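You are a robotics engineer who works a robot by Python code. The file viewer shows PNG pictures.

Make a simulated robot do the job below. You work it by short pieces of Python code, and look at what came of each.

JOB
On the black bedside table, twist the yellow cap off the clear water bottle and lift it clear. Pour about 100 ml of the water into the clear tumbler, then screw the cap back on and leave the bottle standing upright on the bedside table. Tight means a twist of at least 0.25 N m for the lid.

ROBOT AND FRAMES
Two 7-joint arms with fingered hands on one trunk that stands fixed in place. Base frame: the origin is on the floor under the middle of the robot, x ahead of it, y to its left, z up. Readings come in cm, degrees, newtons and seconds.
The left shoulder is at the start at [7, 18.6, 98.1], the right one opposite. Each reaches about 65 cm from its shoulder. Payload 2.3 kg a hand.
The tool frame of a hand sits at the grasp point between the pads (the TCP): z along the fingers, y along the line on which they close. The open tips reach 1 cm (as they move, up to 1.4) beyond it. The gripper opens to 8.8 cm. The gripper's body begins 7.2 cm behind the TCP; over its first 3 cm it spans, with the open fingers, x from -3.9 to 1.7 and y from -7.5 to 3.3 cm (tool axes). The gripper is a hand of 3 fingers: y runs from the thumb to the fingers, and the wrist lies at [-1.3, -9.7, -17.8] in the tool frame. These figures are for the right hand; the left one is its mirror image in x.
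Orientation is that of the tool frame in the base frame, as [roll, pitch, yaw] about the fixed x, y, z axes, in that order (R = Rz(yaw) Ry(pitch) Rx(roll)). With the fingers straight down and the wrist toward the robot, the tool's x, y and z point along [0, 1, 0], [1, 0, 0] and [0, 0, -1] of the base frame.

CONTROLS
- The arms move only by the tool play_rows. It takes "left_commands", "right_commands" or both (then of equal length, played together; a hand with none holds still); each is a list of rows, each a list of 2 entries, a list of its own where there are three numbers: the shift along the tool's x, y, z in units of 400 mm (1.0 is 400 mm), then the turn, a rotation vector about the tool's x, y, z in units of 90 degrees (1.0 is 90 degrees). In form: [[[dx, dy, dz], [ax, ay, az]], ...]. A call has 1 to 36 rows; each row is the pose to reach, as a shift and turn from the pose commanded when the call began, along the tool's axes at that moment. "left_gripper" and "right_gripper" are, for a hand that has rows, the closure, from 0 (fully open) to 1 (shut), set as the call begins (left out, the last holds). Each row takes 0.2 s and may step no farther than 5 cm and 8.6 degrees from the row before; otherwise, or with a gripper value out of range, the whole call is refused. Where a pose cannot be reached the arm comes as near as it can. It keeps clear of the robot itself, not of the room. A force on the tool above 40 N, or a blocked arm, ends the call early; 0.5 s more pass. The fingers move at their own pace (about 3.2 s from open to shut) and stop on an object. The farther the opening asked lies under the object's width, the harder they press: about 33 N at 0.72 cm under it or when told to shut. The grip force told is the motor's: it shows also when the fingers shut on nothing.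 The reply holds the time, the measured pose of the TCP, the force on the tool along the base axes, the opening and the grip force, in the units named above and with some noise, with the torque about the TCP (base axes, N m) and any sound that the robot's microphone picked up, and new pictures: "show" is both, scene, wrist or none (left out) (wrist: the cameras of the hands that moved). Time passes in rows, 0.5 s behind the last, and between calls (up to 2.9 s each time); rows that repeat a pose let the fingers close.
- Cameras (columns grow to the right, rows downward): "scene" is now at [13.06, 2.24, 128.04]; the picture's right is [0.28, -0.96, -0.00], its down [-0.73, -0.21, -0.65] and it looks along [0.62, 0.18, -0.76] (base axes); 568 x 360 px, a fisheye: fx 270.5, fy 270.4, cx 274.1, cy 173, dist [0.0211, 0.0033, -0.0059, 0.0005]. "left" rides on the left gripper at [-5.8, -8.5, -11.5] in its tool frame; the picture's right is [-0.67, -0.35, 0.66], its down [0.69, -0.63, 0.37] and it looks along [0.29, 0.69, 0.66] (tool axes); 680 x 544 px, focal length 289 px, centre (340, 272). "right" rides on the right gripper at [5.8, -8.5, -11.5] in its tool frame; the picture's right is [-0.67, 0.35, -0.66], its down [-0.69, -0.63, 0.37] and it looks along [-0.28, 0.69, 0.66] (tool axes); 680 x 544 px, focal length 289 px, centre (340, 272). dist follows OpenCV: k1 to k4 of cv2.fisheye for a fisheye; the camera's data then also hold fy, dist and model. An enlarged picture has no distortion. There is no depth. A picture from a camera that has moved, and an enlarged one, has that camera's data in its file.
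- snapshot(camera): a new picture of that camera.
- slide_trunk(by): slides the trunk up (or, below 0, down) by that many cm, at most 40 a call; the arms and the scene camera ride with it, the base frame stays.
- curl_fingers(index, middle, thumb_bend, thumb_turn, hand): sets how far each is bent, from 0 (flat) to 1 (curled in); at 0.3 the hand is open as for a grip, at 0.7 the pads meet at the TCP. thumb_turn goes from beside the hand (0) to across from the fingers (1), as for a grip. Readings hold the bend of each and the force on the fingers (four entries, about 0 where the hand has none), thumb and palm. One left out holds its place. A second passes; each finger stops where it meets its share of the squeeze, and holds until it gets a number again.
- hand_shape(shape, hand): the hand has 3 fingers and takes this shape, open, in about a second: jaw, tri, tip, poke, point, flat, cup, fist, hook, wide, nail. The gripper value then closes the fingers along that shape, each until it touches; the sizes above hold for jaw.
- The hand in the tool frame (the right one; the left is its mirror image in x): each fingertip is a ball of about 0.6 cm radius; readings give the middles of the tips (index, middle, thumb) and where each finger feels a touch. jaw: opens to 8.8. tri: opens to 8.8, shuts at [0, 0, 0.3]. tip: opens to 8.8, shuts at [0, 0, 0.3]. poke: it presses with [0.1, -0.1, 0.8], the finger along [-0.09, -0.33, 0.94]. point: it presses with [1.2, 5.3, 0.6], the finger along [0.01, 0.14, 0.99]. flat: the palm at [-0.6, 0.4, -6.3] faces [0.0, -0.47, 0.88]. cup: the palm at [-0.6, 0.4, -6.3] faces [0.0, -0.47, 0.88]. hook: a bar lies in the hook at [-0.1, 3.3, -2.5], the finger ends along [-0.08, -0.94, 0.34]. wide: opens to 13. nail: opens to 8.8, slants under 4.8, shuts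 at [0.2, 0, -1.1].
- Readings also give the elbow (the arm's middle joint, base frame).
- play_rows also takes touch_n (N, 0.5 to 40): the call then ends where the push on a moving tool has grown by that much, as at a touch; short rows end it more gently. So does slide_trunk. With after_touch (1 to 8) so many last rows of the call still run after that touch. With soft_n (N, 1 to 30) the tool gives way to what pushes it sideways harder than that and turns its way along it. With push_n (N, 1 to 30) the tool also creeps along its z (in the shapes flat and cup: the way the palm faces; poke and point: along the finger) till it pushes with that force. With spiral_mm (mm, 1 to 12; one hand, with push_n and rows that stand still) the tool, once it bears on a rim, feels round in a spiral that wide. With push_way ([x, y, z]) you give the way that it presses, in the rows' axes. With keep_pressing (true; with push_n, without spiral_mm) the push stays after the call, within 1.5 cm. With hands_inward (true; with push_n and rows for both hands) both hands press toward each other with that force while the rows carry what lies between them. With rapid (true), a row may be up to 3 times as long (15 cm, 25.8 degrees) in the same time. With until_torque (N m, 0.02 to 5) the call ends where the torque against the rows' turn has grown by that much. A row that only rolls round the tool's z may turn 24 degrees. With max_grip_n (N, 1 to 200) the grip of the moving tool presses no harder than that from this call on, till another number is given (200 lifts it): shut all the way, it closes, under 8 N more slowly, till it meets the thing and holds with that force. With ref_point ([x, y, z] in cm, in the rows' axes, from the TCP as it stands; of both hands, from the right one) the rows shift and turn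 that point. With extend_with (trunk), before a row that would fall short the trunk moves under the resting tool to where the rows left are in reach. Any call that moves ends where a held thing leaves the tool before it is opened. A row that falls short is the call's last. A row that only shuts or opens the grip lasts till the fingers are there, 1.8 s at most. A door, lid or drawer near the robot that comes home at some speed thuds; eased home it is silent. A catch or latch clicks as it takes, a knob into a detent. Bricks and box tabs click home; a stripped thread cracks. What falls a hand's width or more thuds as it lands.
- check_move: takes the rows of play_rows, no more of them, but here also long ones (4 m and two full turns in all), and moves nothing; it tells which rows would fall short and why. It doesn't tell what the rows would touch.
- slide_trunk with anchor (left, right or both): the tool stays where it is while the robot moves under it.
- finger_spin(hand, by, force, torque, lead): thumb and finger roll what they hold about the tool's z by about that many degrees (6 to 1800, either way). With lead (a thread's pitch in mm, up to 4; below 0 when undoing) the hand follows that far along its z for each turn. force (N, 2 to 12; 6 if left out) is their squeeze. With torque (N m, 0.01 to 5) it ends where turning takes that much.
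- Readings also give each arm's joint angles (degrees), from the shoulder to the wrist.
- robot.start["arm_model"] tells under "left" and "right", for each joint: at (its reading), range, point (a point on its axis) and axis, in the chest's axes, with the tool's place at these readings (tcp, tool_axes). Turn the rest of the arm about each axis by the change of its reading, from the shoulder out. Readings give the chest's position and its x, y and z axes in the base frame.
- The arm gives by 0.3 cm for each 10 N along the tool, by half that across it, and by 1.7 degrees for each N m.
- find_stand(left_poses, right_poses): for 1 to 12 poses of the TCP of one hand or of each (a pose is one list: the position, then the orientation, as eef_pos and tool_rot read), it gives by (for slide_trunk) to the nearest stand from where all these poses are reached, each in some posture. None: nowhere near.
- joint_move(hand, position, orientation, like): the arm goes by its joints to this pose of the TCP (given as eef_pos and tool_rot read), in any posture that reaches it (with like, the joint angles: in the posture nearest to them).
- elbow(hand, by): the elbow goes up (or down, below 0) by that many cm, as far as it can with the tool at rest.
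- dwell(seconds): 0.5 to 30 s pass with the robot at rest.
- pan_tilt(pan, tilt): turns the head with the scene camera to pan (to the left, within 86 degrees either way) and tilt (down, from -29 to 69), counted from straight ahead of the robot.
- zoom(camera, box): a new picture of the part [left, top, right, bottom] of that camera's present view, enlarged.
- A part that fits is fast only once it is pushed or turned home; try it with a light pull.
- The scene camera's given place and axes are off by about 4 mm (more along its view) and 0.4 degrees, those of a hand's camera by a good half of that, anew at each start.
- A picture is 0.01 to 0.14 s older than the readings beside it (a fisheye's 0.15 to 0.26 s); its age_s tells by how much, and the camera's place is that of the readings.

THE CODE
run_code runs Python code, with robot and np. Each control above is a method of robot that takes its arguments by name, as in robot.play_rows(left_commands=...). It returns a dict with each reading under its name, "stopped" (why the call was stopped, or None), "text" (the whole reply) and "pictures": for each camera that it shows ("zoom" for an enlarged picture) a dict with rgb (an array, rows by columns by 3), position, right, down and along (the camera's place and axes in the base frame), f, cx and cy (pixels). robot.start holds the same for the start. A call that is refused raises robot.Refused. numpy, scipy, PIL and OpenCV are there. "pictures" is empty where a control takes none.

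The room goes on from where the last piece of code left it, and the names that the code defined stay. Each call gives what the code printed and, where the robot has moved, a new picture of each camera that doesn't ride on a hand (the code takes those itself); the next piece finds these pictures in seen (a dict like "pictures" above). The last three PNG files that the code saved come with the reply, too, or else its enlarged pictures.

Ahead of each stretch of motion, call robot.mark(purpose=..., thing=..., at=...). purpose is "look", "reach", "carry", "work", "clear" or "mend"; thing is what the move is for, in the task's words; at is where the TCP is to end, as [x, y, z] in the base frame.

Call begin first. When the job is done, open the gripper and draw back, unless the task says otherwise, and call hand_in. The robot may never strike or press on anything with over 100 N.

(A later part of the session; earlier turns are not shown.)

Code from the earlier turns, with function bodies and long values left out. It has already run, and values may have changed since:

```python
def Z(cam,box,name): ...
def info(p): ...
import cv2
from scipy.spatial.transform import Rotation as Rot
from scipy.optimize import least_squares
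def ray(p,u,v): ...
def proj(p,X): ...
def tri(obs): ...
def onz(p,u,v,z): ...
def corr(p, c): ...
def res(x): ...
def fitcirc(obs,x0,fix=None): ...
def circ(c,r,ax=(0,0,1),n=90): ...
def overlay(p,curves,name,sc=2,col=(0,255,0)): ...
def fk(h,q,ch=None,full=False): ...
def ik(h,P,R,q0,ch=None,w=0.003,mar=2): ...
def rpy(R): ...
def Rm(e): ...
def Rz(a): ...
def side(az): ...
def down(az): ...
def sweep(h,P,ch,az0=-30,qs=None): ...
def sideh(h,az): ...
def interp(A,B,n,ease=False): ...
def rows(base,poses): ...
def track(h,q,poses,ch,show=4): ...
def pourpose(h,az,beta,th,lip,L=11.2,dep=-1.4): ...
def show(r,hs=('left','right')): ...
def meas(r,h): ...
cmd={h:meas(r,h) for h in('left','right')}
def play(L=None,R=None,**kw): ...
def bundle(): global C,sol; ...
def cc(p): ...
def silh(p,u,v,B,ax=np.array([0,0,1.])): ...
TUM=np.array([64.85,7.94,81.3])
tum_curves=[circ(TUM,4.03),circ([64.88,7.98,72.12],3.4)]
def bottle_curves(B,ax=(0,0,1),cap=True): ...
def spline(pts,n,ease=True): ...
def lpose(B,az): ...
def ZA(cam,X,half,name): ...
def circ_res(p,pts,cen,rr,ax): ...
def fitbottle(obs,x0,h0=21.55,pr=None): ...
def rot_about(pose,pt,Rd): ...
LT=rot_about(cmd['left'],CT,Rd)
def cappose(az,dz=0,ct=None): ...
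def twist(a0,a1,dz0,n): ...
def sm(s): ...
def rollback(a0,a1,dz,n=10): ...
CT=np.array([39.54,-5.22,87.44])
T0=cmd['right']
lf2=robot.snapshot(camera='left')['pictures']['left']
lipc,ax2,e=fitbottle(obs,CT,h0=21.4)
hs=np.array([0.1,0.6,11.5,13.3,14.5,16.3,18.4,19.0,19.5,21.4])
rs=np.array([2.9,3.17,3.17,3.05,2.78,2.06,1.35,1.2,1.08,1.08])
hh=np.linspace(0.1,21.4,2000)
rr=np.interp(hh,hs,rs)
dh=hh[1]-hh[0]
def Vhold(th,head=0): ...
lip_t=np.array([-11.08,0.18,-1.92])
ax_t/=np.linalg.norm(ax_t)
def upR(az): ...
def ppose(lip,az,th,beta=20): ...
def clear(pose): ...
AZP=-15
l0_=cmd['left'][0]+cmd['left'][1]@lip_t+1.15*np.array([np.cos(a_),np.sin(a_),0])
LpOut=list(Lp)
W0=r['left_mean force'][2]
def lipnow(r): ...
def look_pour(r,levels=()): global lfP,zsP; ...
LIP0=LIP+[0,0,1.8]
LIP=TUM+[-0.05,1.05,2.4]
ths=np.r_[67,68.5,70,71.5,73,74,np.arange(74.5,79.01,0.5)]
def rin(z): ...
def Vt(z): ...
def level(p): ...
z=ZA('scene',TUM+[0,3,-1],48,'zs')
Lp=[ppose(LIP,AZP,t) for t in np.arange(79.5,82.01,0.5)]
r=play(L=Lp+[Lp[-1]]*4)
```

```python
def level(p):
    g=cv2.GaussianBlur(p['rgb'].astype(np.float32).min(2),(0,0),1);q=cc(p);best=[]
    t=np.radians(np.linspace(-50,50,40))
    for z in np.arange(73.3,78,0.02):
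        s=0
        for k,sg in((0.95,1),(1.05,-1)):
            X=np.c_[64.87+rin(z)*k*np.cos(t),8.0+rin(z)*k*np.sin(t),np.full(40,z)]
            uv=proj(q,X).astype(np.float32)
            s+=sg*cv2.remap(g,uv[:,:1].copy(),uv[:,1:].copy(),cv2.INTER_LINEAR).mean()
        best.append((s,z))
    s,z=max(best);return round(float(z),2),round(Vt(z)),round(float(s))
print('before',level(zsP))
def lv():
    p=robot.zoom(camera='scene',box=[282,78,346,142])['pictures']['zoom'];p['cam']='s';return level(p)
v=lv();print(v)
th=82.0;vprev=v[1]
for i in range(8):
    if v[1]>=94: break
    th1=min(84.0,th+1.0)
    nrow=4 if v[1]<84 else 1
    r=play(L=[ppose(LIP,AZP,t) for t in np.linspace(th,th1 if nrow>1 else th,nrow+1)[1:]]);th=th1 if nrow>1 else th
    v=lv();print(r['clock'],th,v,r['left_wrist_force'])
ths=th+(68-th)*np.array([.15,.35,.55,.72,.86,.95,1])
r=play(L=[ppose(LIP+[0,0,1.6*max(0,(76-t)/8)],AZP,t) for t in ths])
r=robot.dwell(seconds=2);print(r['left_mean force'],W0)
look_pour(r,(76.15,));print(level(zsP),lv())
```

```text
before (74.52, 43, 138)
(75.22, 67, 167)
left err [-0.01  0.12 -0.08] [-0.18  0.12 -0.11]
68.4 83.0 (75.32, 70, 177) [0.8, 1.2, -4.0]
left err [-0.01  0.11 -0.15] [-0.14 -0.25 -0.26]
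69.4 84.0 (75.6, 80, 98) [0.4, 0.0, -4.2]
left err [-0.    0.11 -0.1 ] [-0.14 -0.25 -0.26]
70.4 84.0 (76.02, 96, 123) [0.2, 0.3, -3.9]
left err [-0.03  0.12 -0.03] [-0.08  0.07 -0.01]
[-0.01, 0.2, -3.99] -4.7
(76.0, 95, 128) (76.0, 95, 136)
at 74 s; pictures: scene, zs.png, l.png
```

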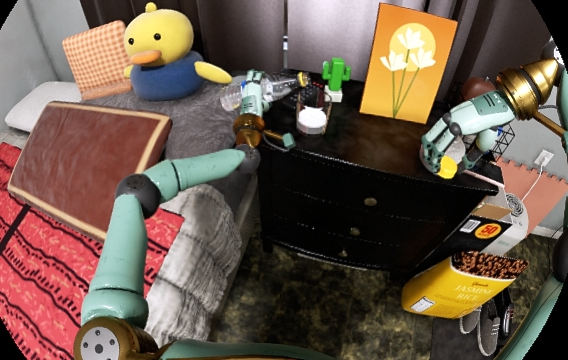

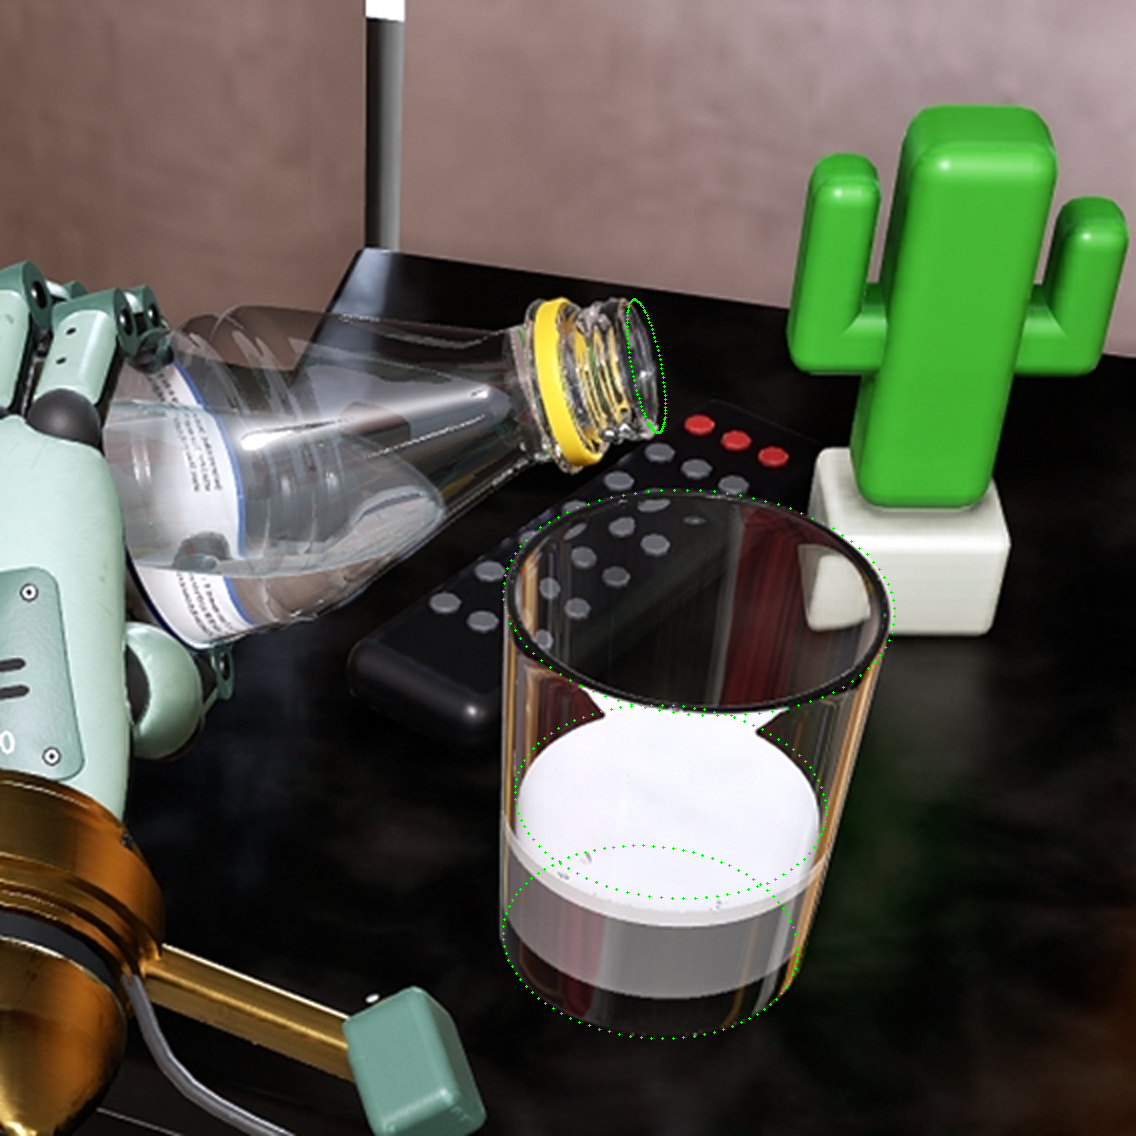

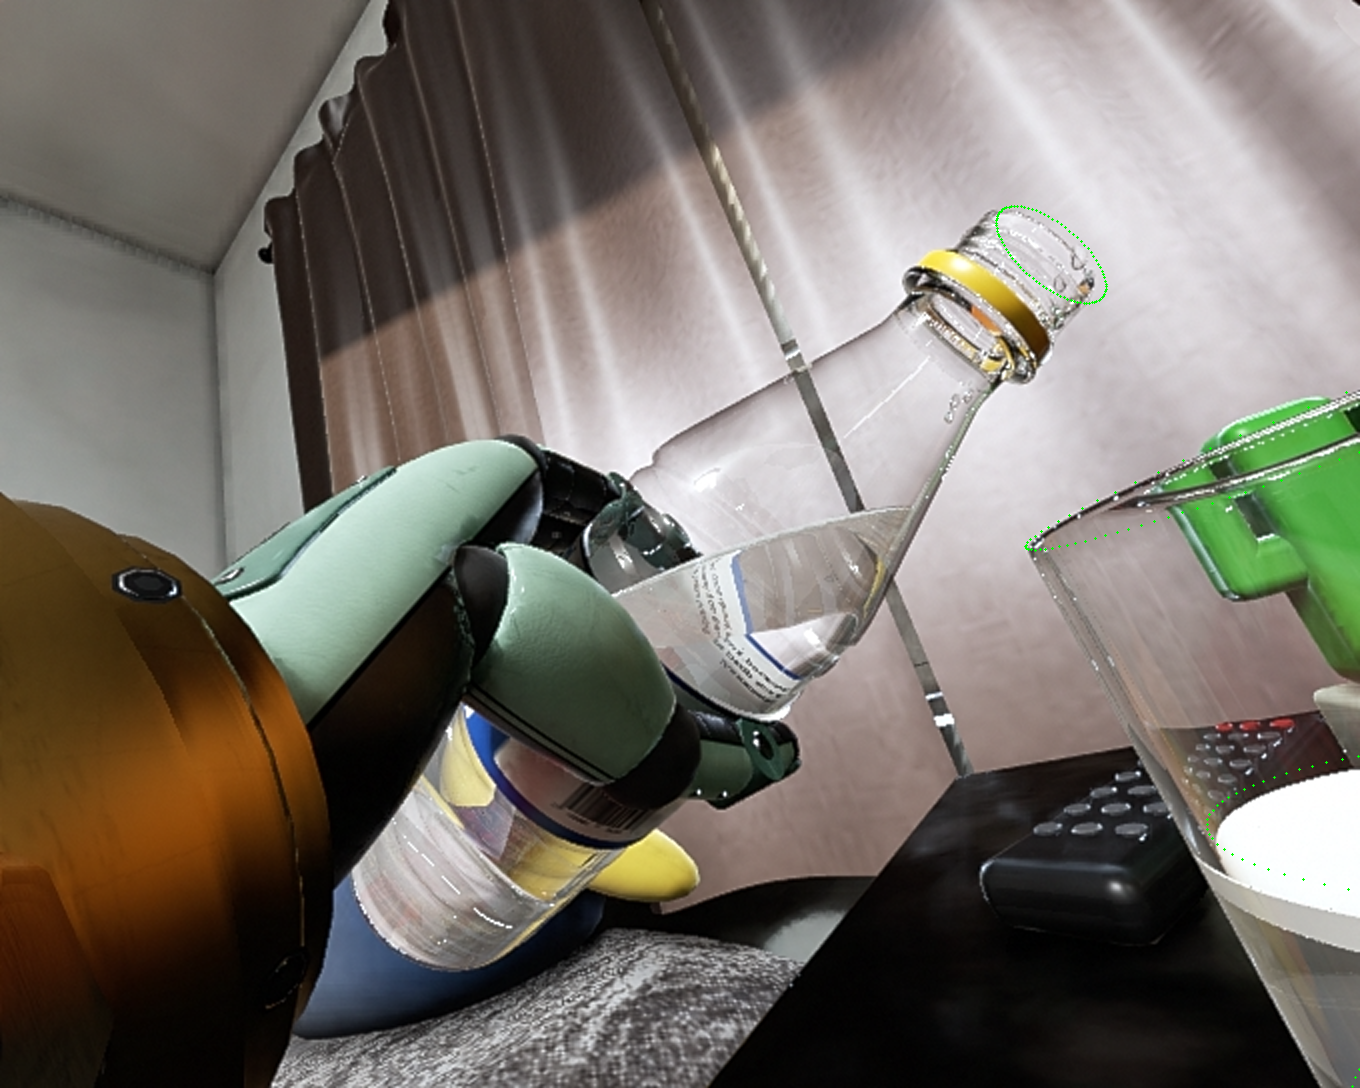

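```python
t1=ZA('scene',TUM-[0,0,6],24,'t1');info(t1)
overlay(cc(t1),[circ([64.87,8.0,z],rin(z)) for z in(73.25,75.75)]+tum_curves,'t1')
t2=Z('left',[540,340,680,544],'t2');t2['cam']='l'
overlay(cc(t2),[circ([64.87,8.0,z],rin(z),n=200) for z in(73.25,75.75)],'t2')
t3=ZA('scene',cmd['left'][0],52,'t3')
overlay(cc(t3),[],'t3')
```

```text
{'position': [13.36, 2.26, 116.02], 'right': [0.2808, -0.9598, -0.0015], 'down': [-0.7336, -0.2136, -0.6451], 'along': [0.6189, 0.1822, -0.7641], 'f': 2118.9, 'cx': -24.6, 'cy': 729.2, 'age_s': 0.189, 'cam': 's'} (568, 568, 3)
at 74 s; pictures: t1.png, t2.png, t3.png
```

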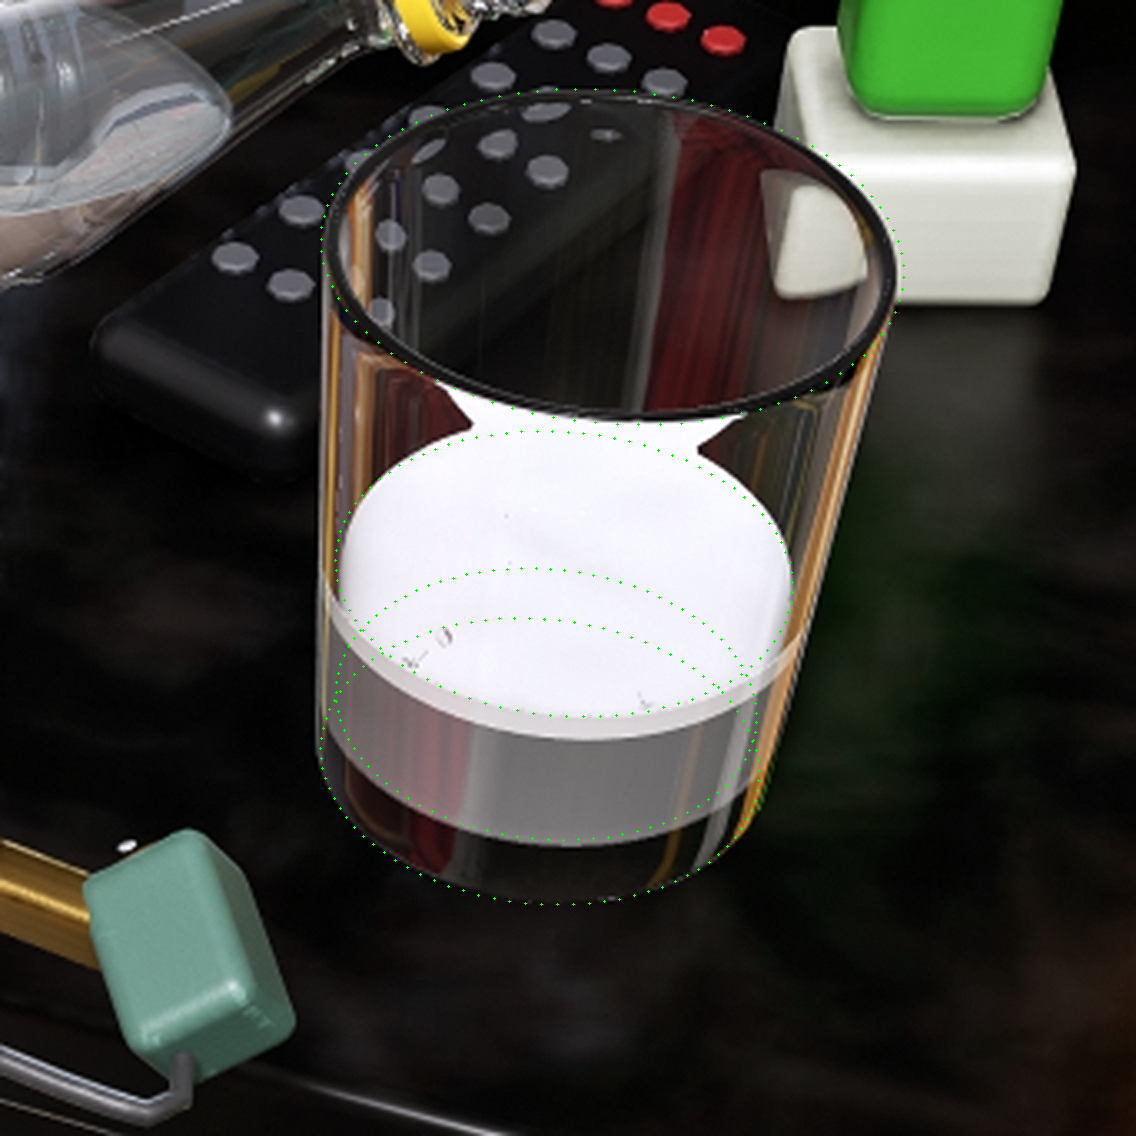

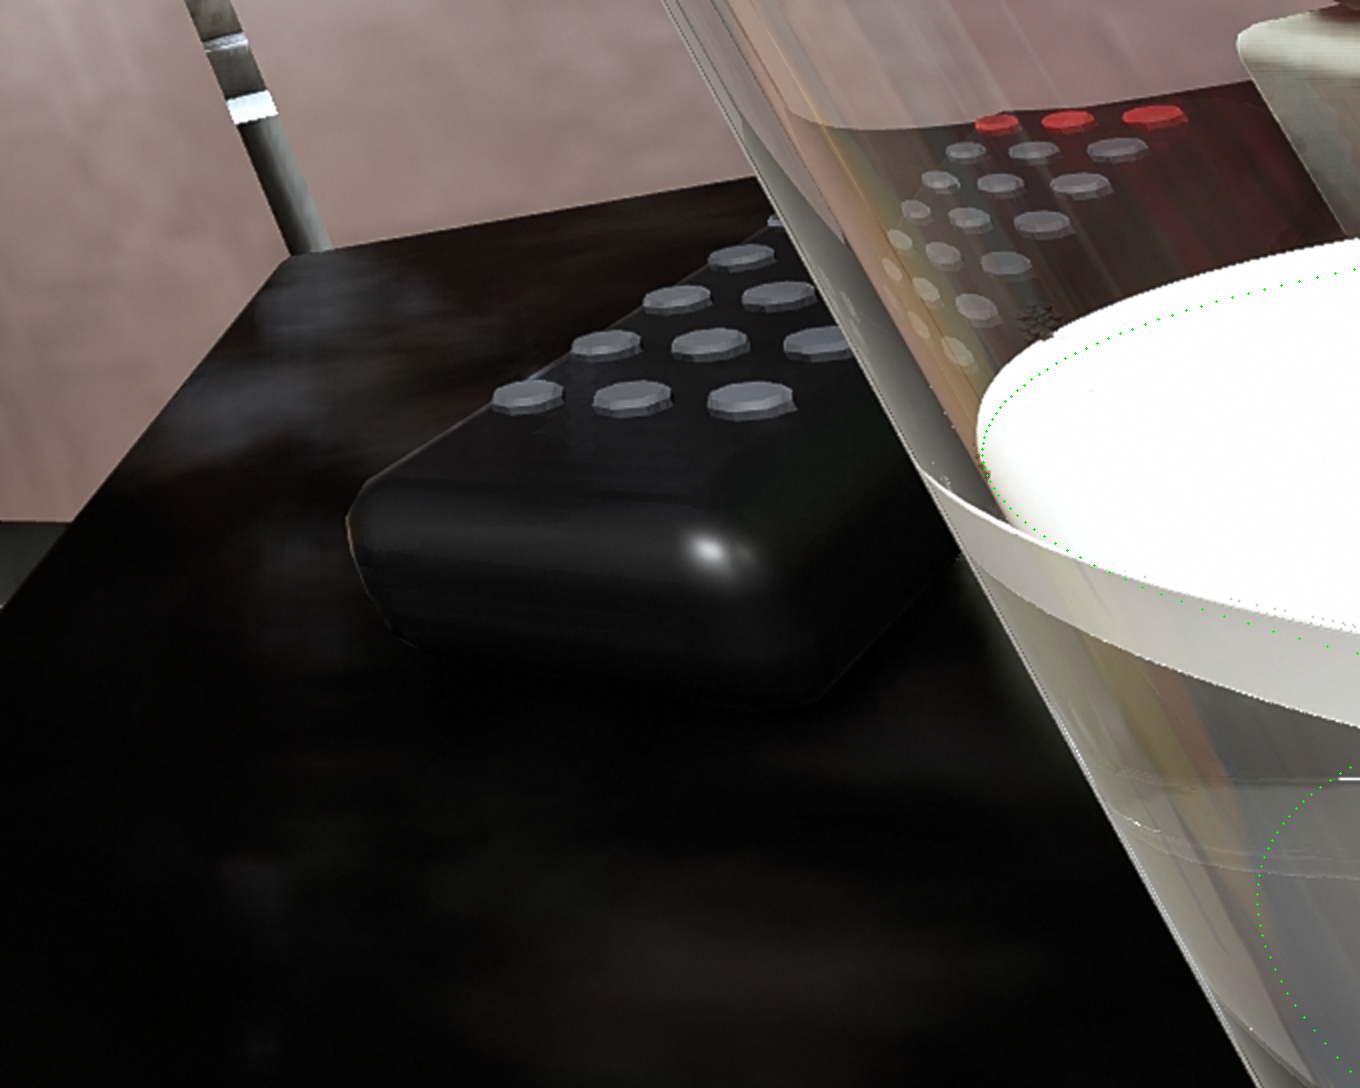

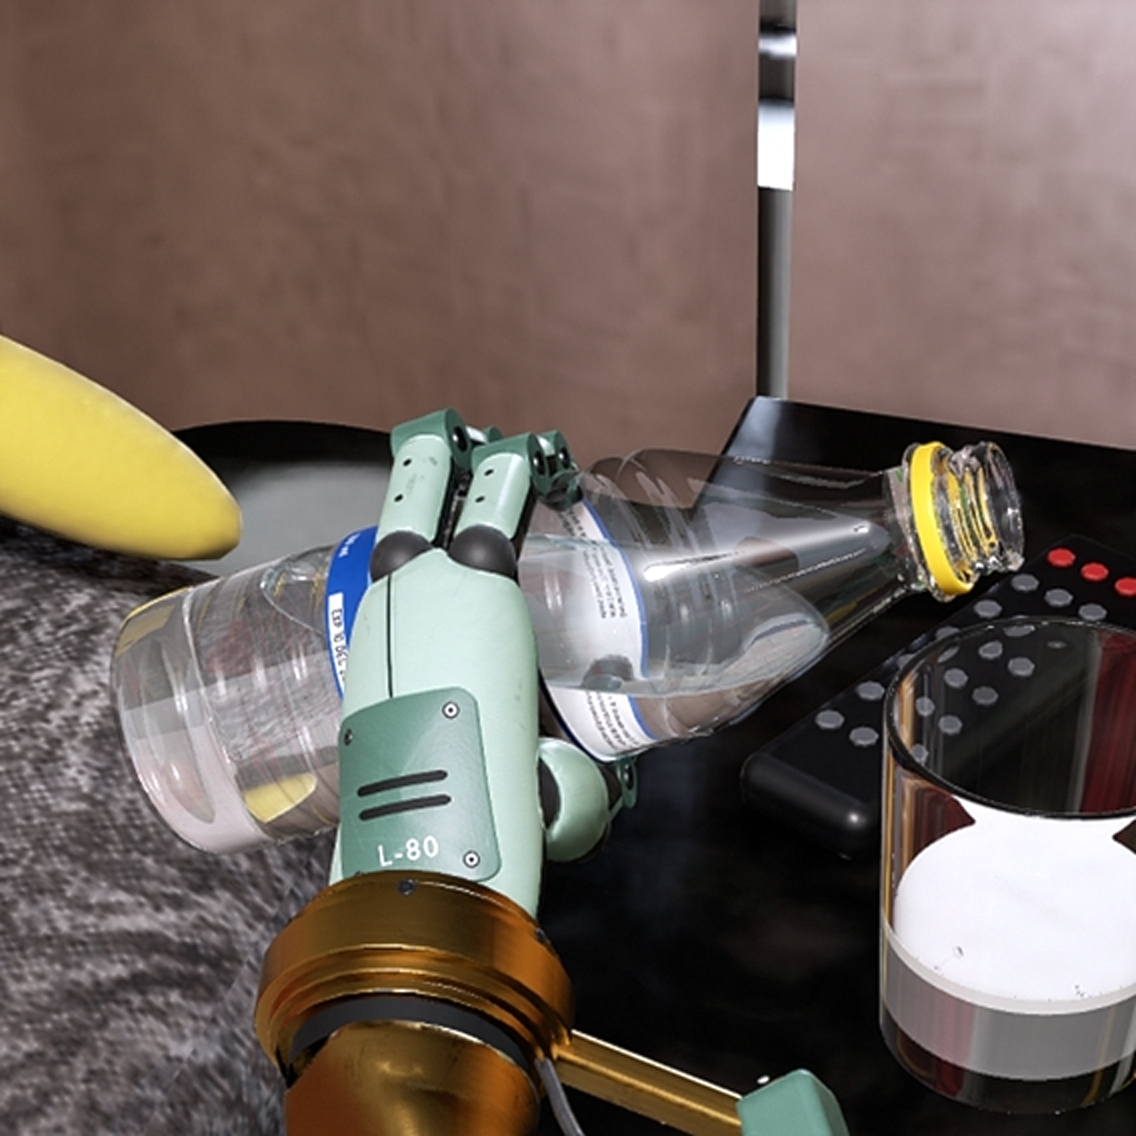

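```python
Bq=lipc-ax2*21.4
def Vplane(th,h_tip):
    t=np.radians(th);rt=np.interp(h_tip,hs,rs);u=np.clip((rt*np.sin(t)-(h_tip-hh)*np.cos(t))/np.sin(t)/rr,-1,1)
    return (rr**2*(np.arccos(u)-u*np.sqrt(1-u*u))*dh).sum()
h1=silh(cc(lf2),963/2,428/2,Bq,ax2);h2=silh(cc(lf2),911/2,508/2,Bq,ax2)
dV=Vplane(66,h1[0])-Vplane(68,h2[0]);print(h1,h2,Vplane(66,h1[0]),dV)
if dV<96:
    ths=[70,73,76,79,81.3,82.8,83.6]+[84]*6+[82.5,79.5,76,72.5,69.5,68]
    Lp=[ppose(LIP+[0,0,1.6*max(0,(76-t)/8)],AZP,t) for t in ths]
    robot.mark(purpose='work',thing='clear water bottle',at=Lp[-1][0].round(1).tolist())
    r=play(L=Lp+[Lp[-1]]*5);print(r['left_mean force'])
    t1=ZA('scene',TUM-[0,0,6],24,'t1')
    overlay(cc(t1),[circ([64.87,8.0,z],rin(z)) for z in(73.25,75.75)]+tum_curves,'t1')
    lfP=robot.snapshot(camera='left')['pictures']['left'];lfP['cam']='l';overlay(cc(lfP),[],'l')
```

```text
(18.27, 1.29) (16.46, 1.76) 430.1008850215467 87.02466652032484
left err [-0.05  0.04 -0.04] [-0.16 -0.03  0.12]
[-0.03, 0.3, -3.89]
at 79 s; pictures: scene, t1.png, l.png
```

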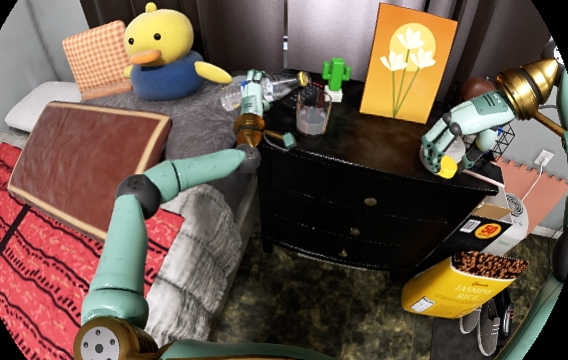

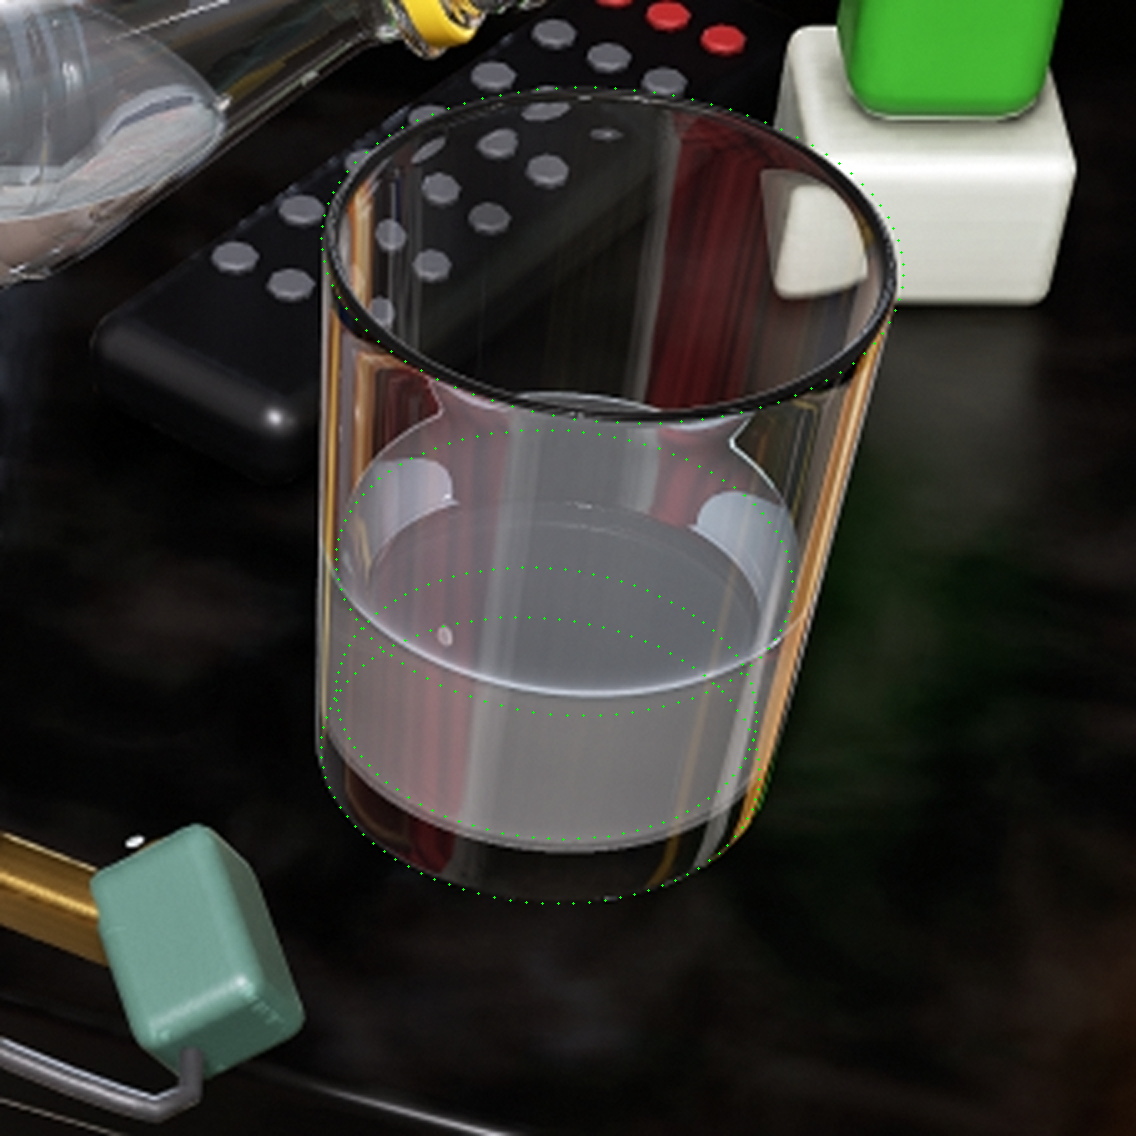

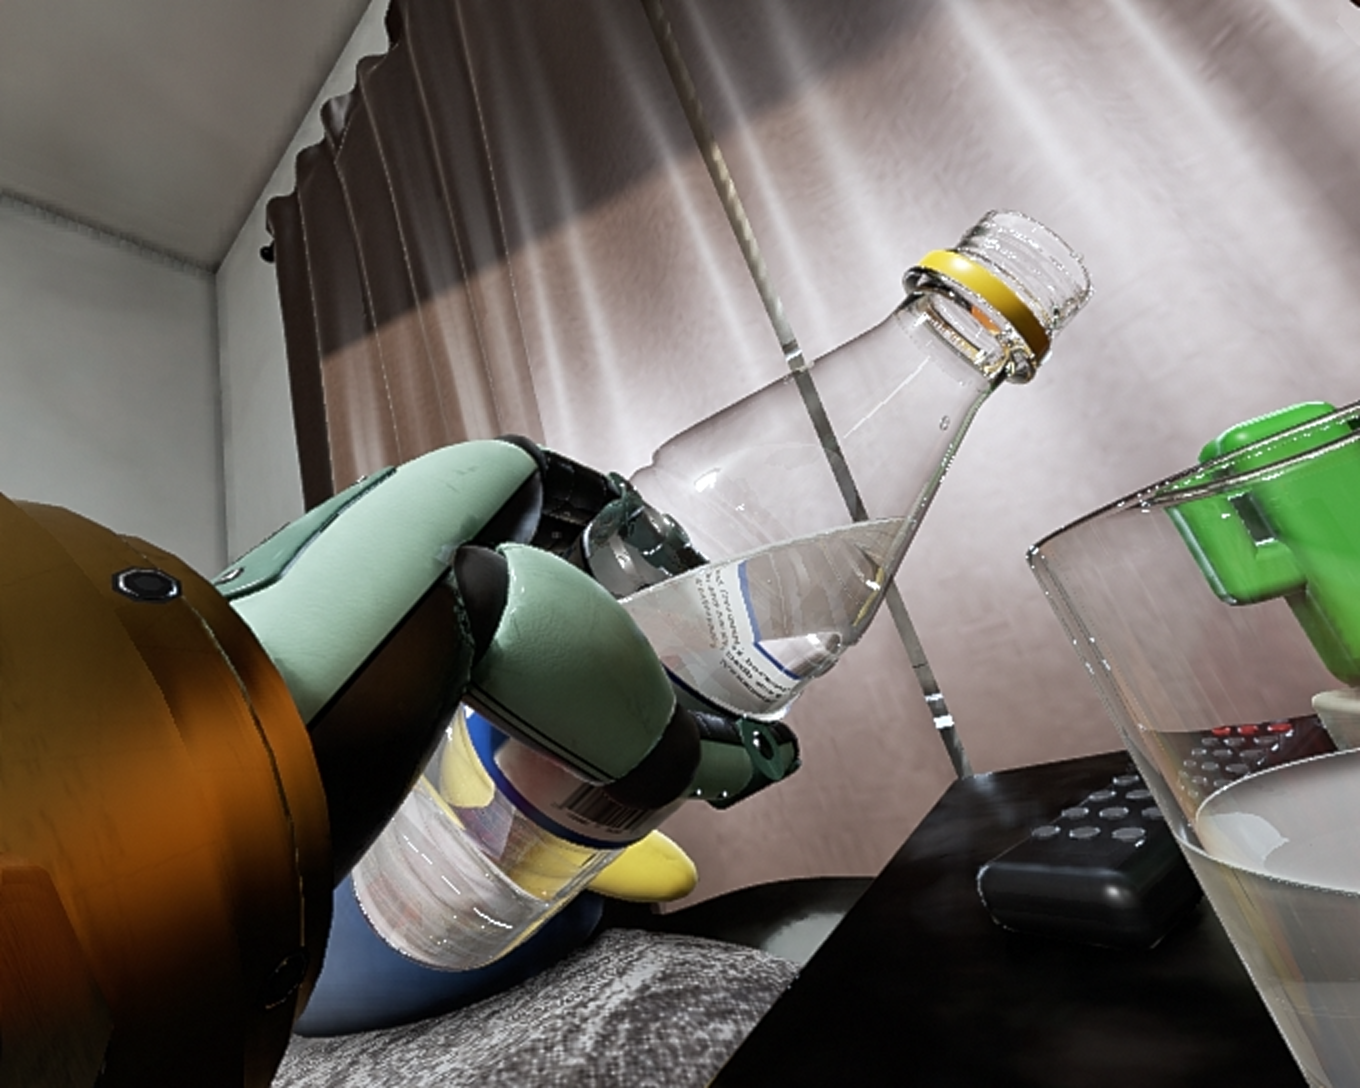

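```python
h3=silh(cc(lf2),908/2,518/2,Bq,ax2);print(Vplane(66,h1[0])-Vplane(68,h3[0]),Vt(73.25+3.0))
n=24
pts,s=spline([LIP+[0,0,1.6],[61.5,9,91],[53,5.5,95.5],[43,-1.5,92.5],l0_],n)
ths=68*np.interp(1-s,[0,.2,.5,.8,1],[0,.08,.38,.76,1]);azs=-68+(AZP+68)*(1-s)
Lp=[ppose(p,az,th) for p,az,th in zip(pts,azs,ths)]
dP=LT[0]-Lp[-1][0];dR=Rot.from_matrix(LT[1]@Lp[-1][1].T).as_rotvec();print(dP,np.degrees(dR))
Lp=[(P+dP*t,Rot.from_rotvec(dR*t).as_matrix()@R) for (P,R),t in zip(Lp,s)]
cl_=np.array([clear(P) for P in Lp]).min(0);print(cl_)
P1=T0[0]+[0,0,1.5]
pts,s=spline([cmd['right'][0],P1+[0,-3,2.6],P1+[0,-0.4,1.0],P1],10)
Rp=[cmd['right']]*19+[(p,down(98+14*t)) for p,t in zip(pts,s)]
Lp=Lp+[Lp[-1]]*(len(Rp)-len(Lp))
ck=robot.check_move(left_commands=rows(cmd['left'],Lp),right_commands=rows(cmd['right'],Rp))['text'];print(ck)
if cl_.min()>1.7 and ck.startswith('every row'):
    robot.mark(purpose='carry',thing='clear water bottle',at=LT[0].round(1).tolist())
    r=play(L=Lp,R=Rp);show(r)
    a=ZA('left',CT,100,'a');b=ZA('right',CT,80,'b');c=ZA('scene',CT,30,'c')
```

```text
95.63617713333184 104.19014886014536
[ 0.17  0.23 -0.02] [ 1.17 -0.88 -0.02]
[3.2 1.9 3.7 2.8]
every row is in reach
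left fingertips at the last pose, as now bent (base frame): [[42.9, -6.0, 76.6], [42.9, -6.0, 75.1], [37.5, -8.1, 76.0]]
right fingertips at the last pose, as now bent (base frame): [[38.4, -4.1, 88.7], [39.5, -3.4, 88.7], [40.0, -7.2, 88.7]]
left err [-0.    0.04  0.03] [ 0.15 -0.13 -0.1 ]
right err [-0.04 -0.09  0.08] [ 0.28  0.11 -0.1 ]
stopped: None t 86.0
left {'eef_pos': [40.05, -6.82, 76.16], 'tool_rot': [151.5, 87.6, 83.4], 'wrist_force': [-0.1, -0.2, -4.2], 'moment': [-0.06, -0.03, -0.03], 'opening': 4.24, 'gripper_force': 27.3, 'shape': 'jaw', 'bend': [0.49, 0.49, 0.55, 0.99], 'finger forces': [25.1, 9.4, 0.1, 0.0, 32.3, 0.0], 'fingertips': [[-0.52, 2.9, 0.3], [0.98, 2.9, 0.41], [-0.09, -2.94, 0.26]], 'touch': [[-0.63, 3.29, -1.16], [0.89, 2.69, 0.09], [-0.16, -2.86, -0.9]], 'joint angles': [65.0, 27.6, 82.9, 127.4, -28.4, 70.4, -1.6], 'elbow': [26.2, 27.28, 76.79]}
right {'eef_pos': [39.28, -5.35, 89.04], 'tool_rot': [179.7, 0.0, -158.1], 'wrist_force': [-0.4, 0.2, -0.7], 'moment': [0.0, -0.02, 0.0], 'opening': 2.15, 'gripper_force': 17.5, 'shape': 'jaw', 'bend': [0.62, 0.61, 0.58, 1.0], 'finger forces': [10.6, 7.2, 0.0, 0.0, 17.2, 0.0], 'fingertips': [[0.4, 1.49, 0.32], [-0.96, 1.7, 0.3], [-0.04, -1.97, 0.28]], 'touch': [[0.31, 1.17, 0.24], [-0.78, 1.32, 0.31], [0.04, -1.74, 0.19]], 'joint angles': [120.9, 15.5, 87.2, 45.9, -34.4, -102.4, -66.1], 'elbow': [26.47, -22.39, 97.8]}
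{"left joints allow a turn about the tool's z of": [310.0, -360.0], "right joints allow a turn about the tool's z of": [180.0, -10.0], 'trunk travel left (down, up)': [-41.9, 42.1], 'chest position': [0.54, -0.01, 86.07], 'head pan, tilt': [16.3, 49.4]}
at 86 s; pictures: scene, a.png, b.png, c.png
```

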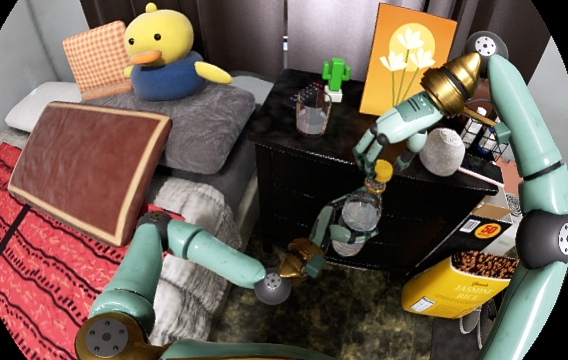

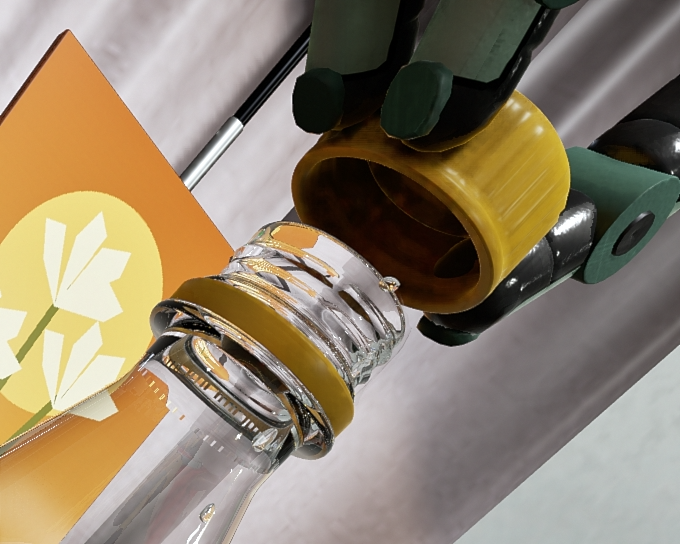

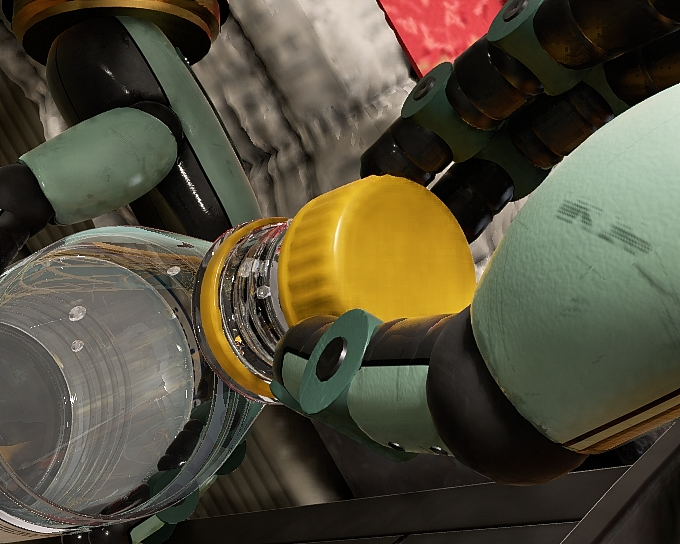

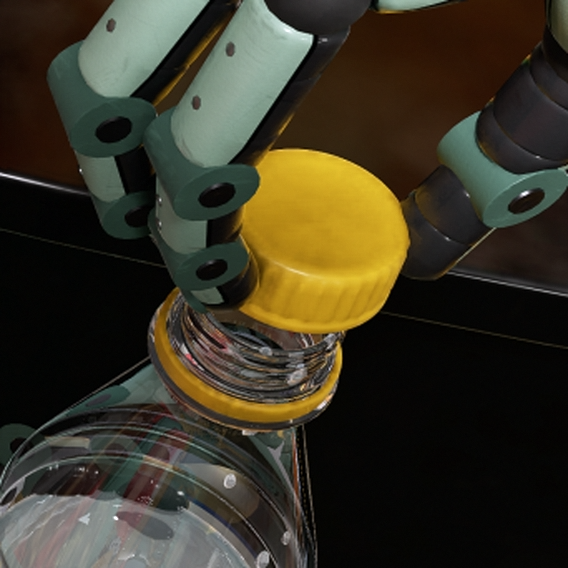

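```python
lf3=robot.snapshot(camera='left')['pictures']['left'];lf3['cam']='l'
neck=[(a,19.6,1.63,[(150,320),(172,297),(332,440),(308,460)]),
(a,21.4,1.25,[(283,222),(330,236),(375,272),(405,325)]),
(b,19.6,1.63,[(192,300),(205,257),(235,227),(210,365),(255,402)]),
(c,19.6,1.63,[(147,340),(165,385),(215,417),(270,430),(320,412),(343,375)]),
(lf3,0.2,3.02,[(177,450),(198,477),(225,485)])]
cap=[(a,0,1.56,[(291,190),(305,155),(400,302),(445,314),(485,295),(494,255),(455,190),(390,153)]),
(a,1.15,1.48,[(520,95),(555,132),(570,185)]),
(b,1.19,1.47,[(385,175),(435,195),(468,245),(476,285)]),
(b,0,1.56,[(277,275),(286,232),(284,315)]),
(c,1.19,1.47,[(300,149),(355,163),(398,203),(410,240)]),
(c,0,1.56,[(265,324),(315,333),(360,324)])]
def fitpair(neck,cap,x0):
    def f(x):
        an=np.r_[x[3:5],1];an/=np.linalg.norm(an);ac=np.r_[x[8:10],1];ac/=np.linalg.norm(ac)
        sh={'l':x[10:13],'r':x[13:16],'s':x[16:19]};o=[]
        for p,h,rr_,pts in neck:o+=circ_res(cc(p),pts,x[:3]+an*(h-21.4)+sh[p['cam']],rr_,an)
        for p,h,rr_,pts in cap:o+=circ_res(cc(p),pts,x[5:8]+ac*h+sh[p['cam']],rr_,ac)
        return np.r_[o,x[10:]*0.2]
    s=least_squares(f,np.r_[x0,0,0,x0+[0,0,.7],0,0,np.zeros(9)],jac='3-point');return s.x,s.fun
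x,e=fitpair(neck,cap,CT);print('lip',x[:3],np.degrees(x[3:5]),'cap',x[5:8],np.degrees(x[8:10]),'diff',x[5:8]-x[:3],x[10:]);print(e[:-9].std(),abs(e).max())
an=np.r_[x[3:5],1];ac=np.r_[x[8:10],1]
for p,k,nm in((a,10,'a'),(b,13,'b'),(c,16,'c')):
    sh_=x[k:k+3];overlay(cc(p),[circ(x[:3]+sh_,1.25,an),circ(x[:3]+sh_-1.8*an,1.63,an),circ(x[5:8]+sh_,1.56,ac),circ(x[5:8]+sh_+1.19*ac,1.47,ac)],nm)
```

```text
lip [39.63 -5.34 87.31] [ 0.56 -0.75] cap [39.59 -5.39 88.17] [ 1.69 -0.42] diff [-0.04 -0.05  0.86] [ 0.07  0.02  0.03  0.07 -0.08 -0.06 -0.14  0.07  0.03]
0.03984935014432479 0.13992178142654144
at 86 s; pictures: a.png, b.png, c.png
```

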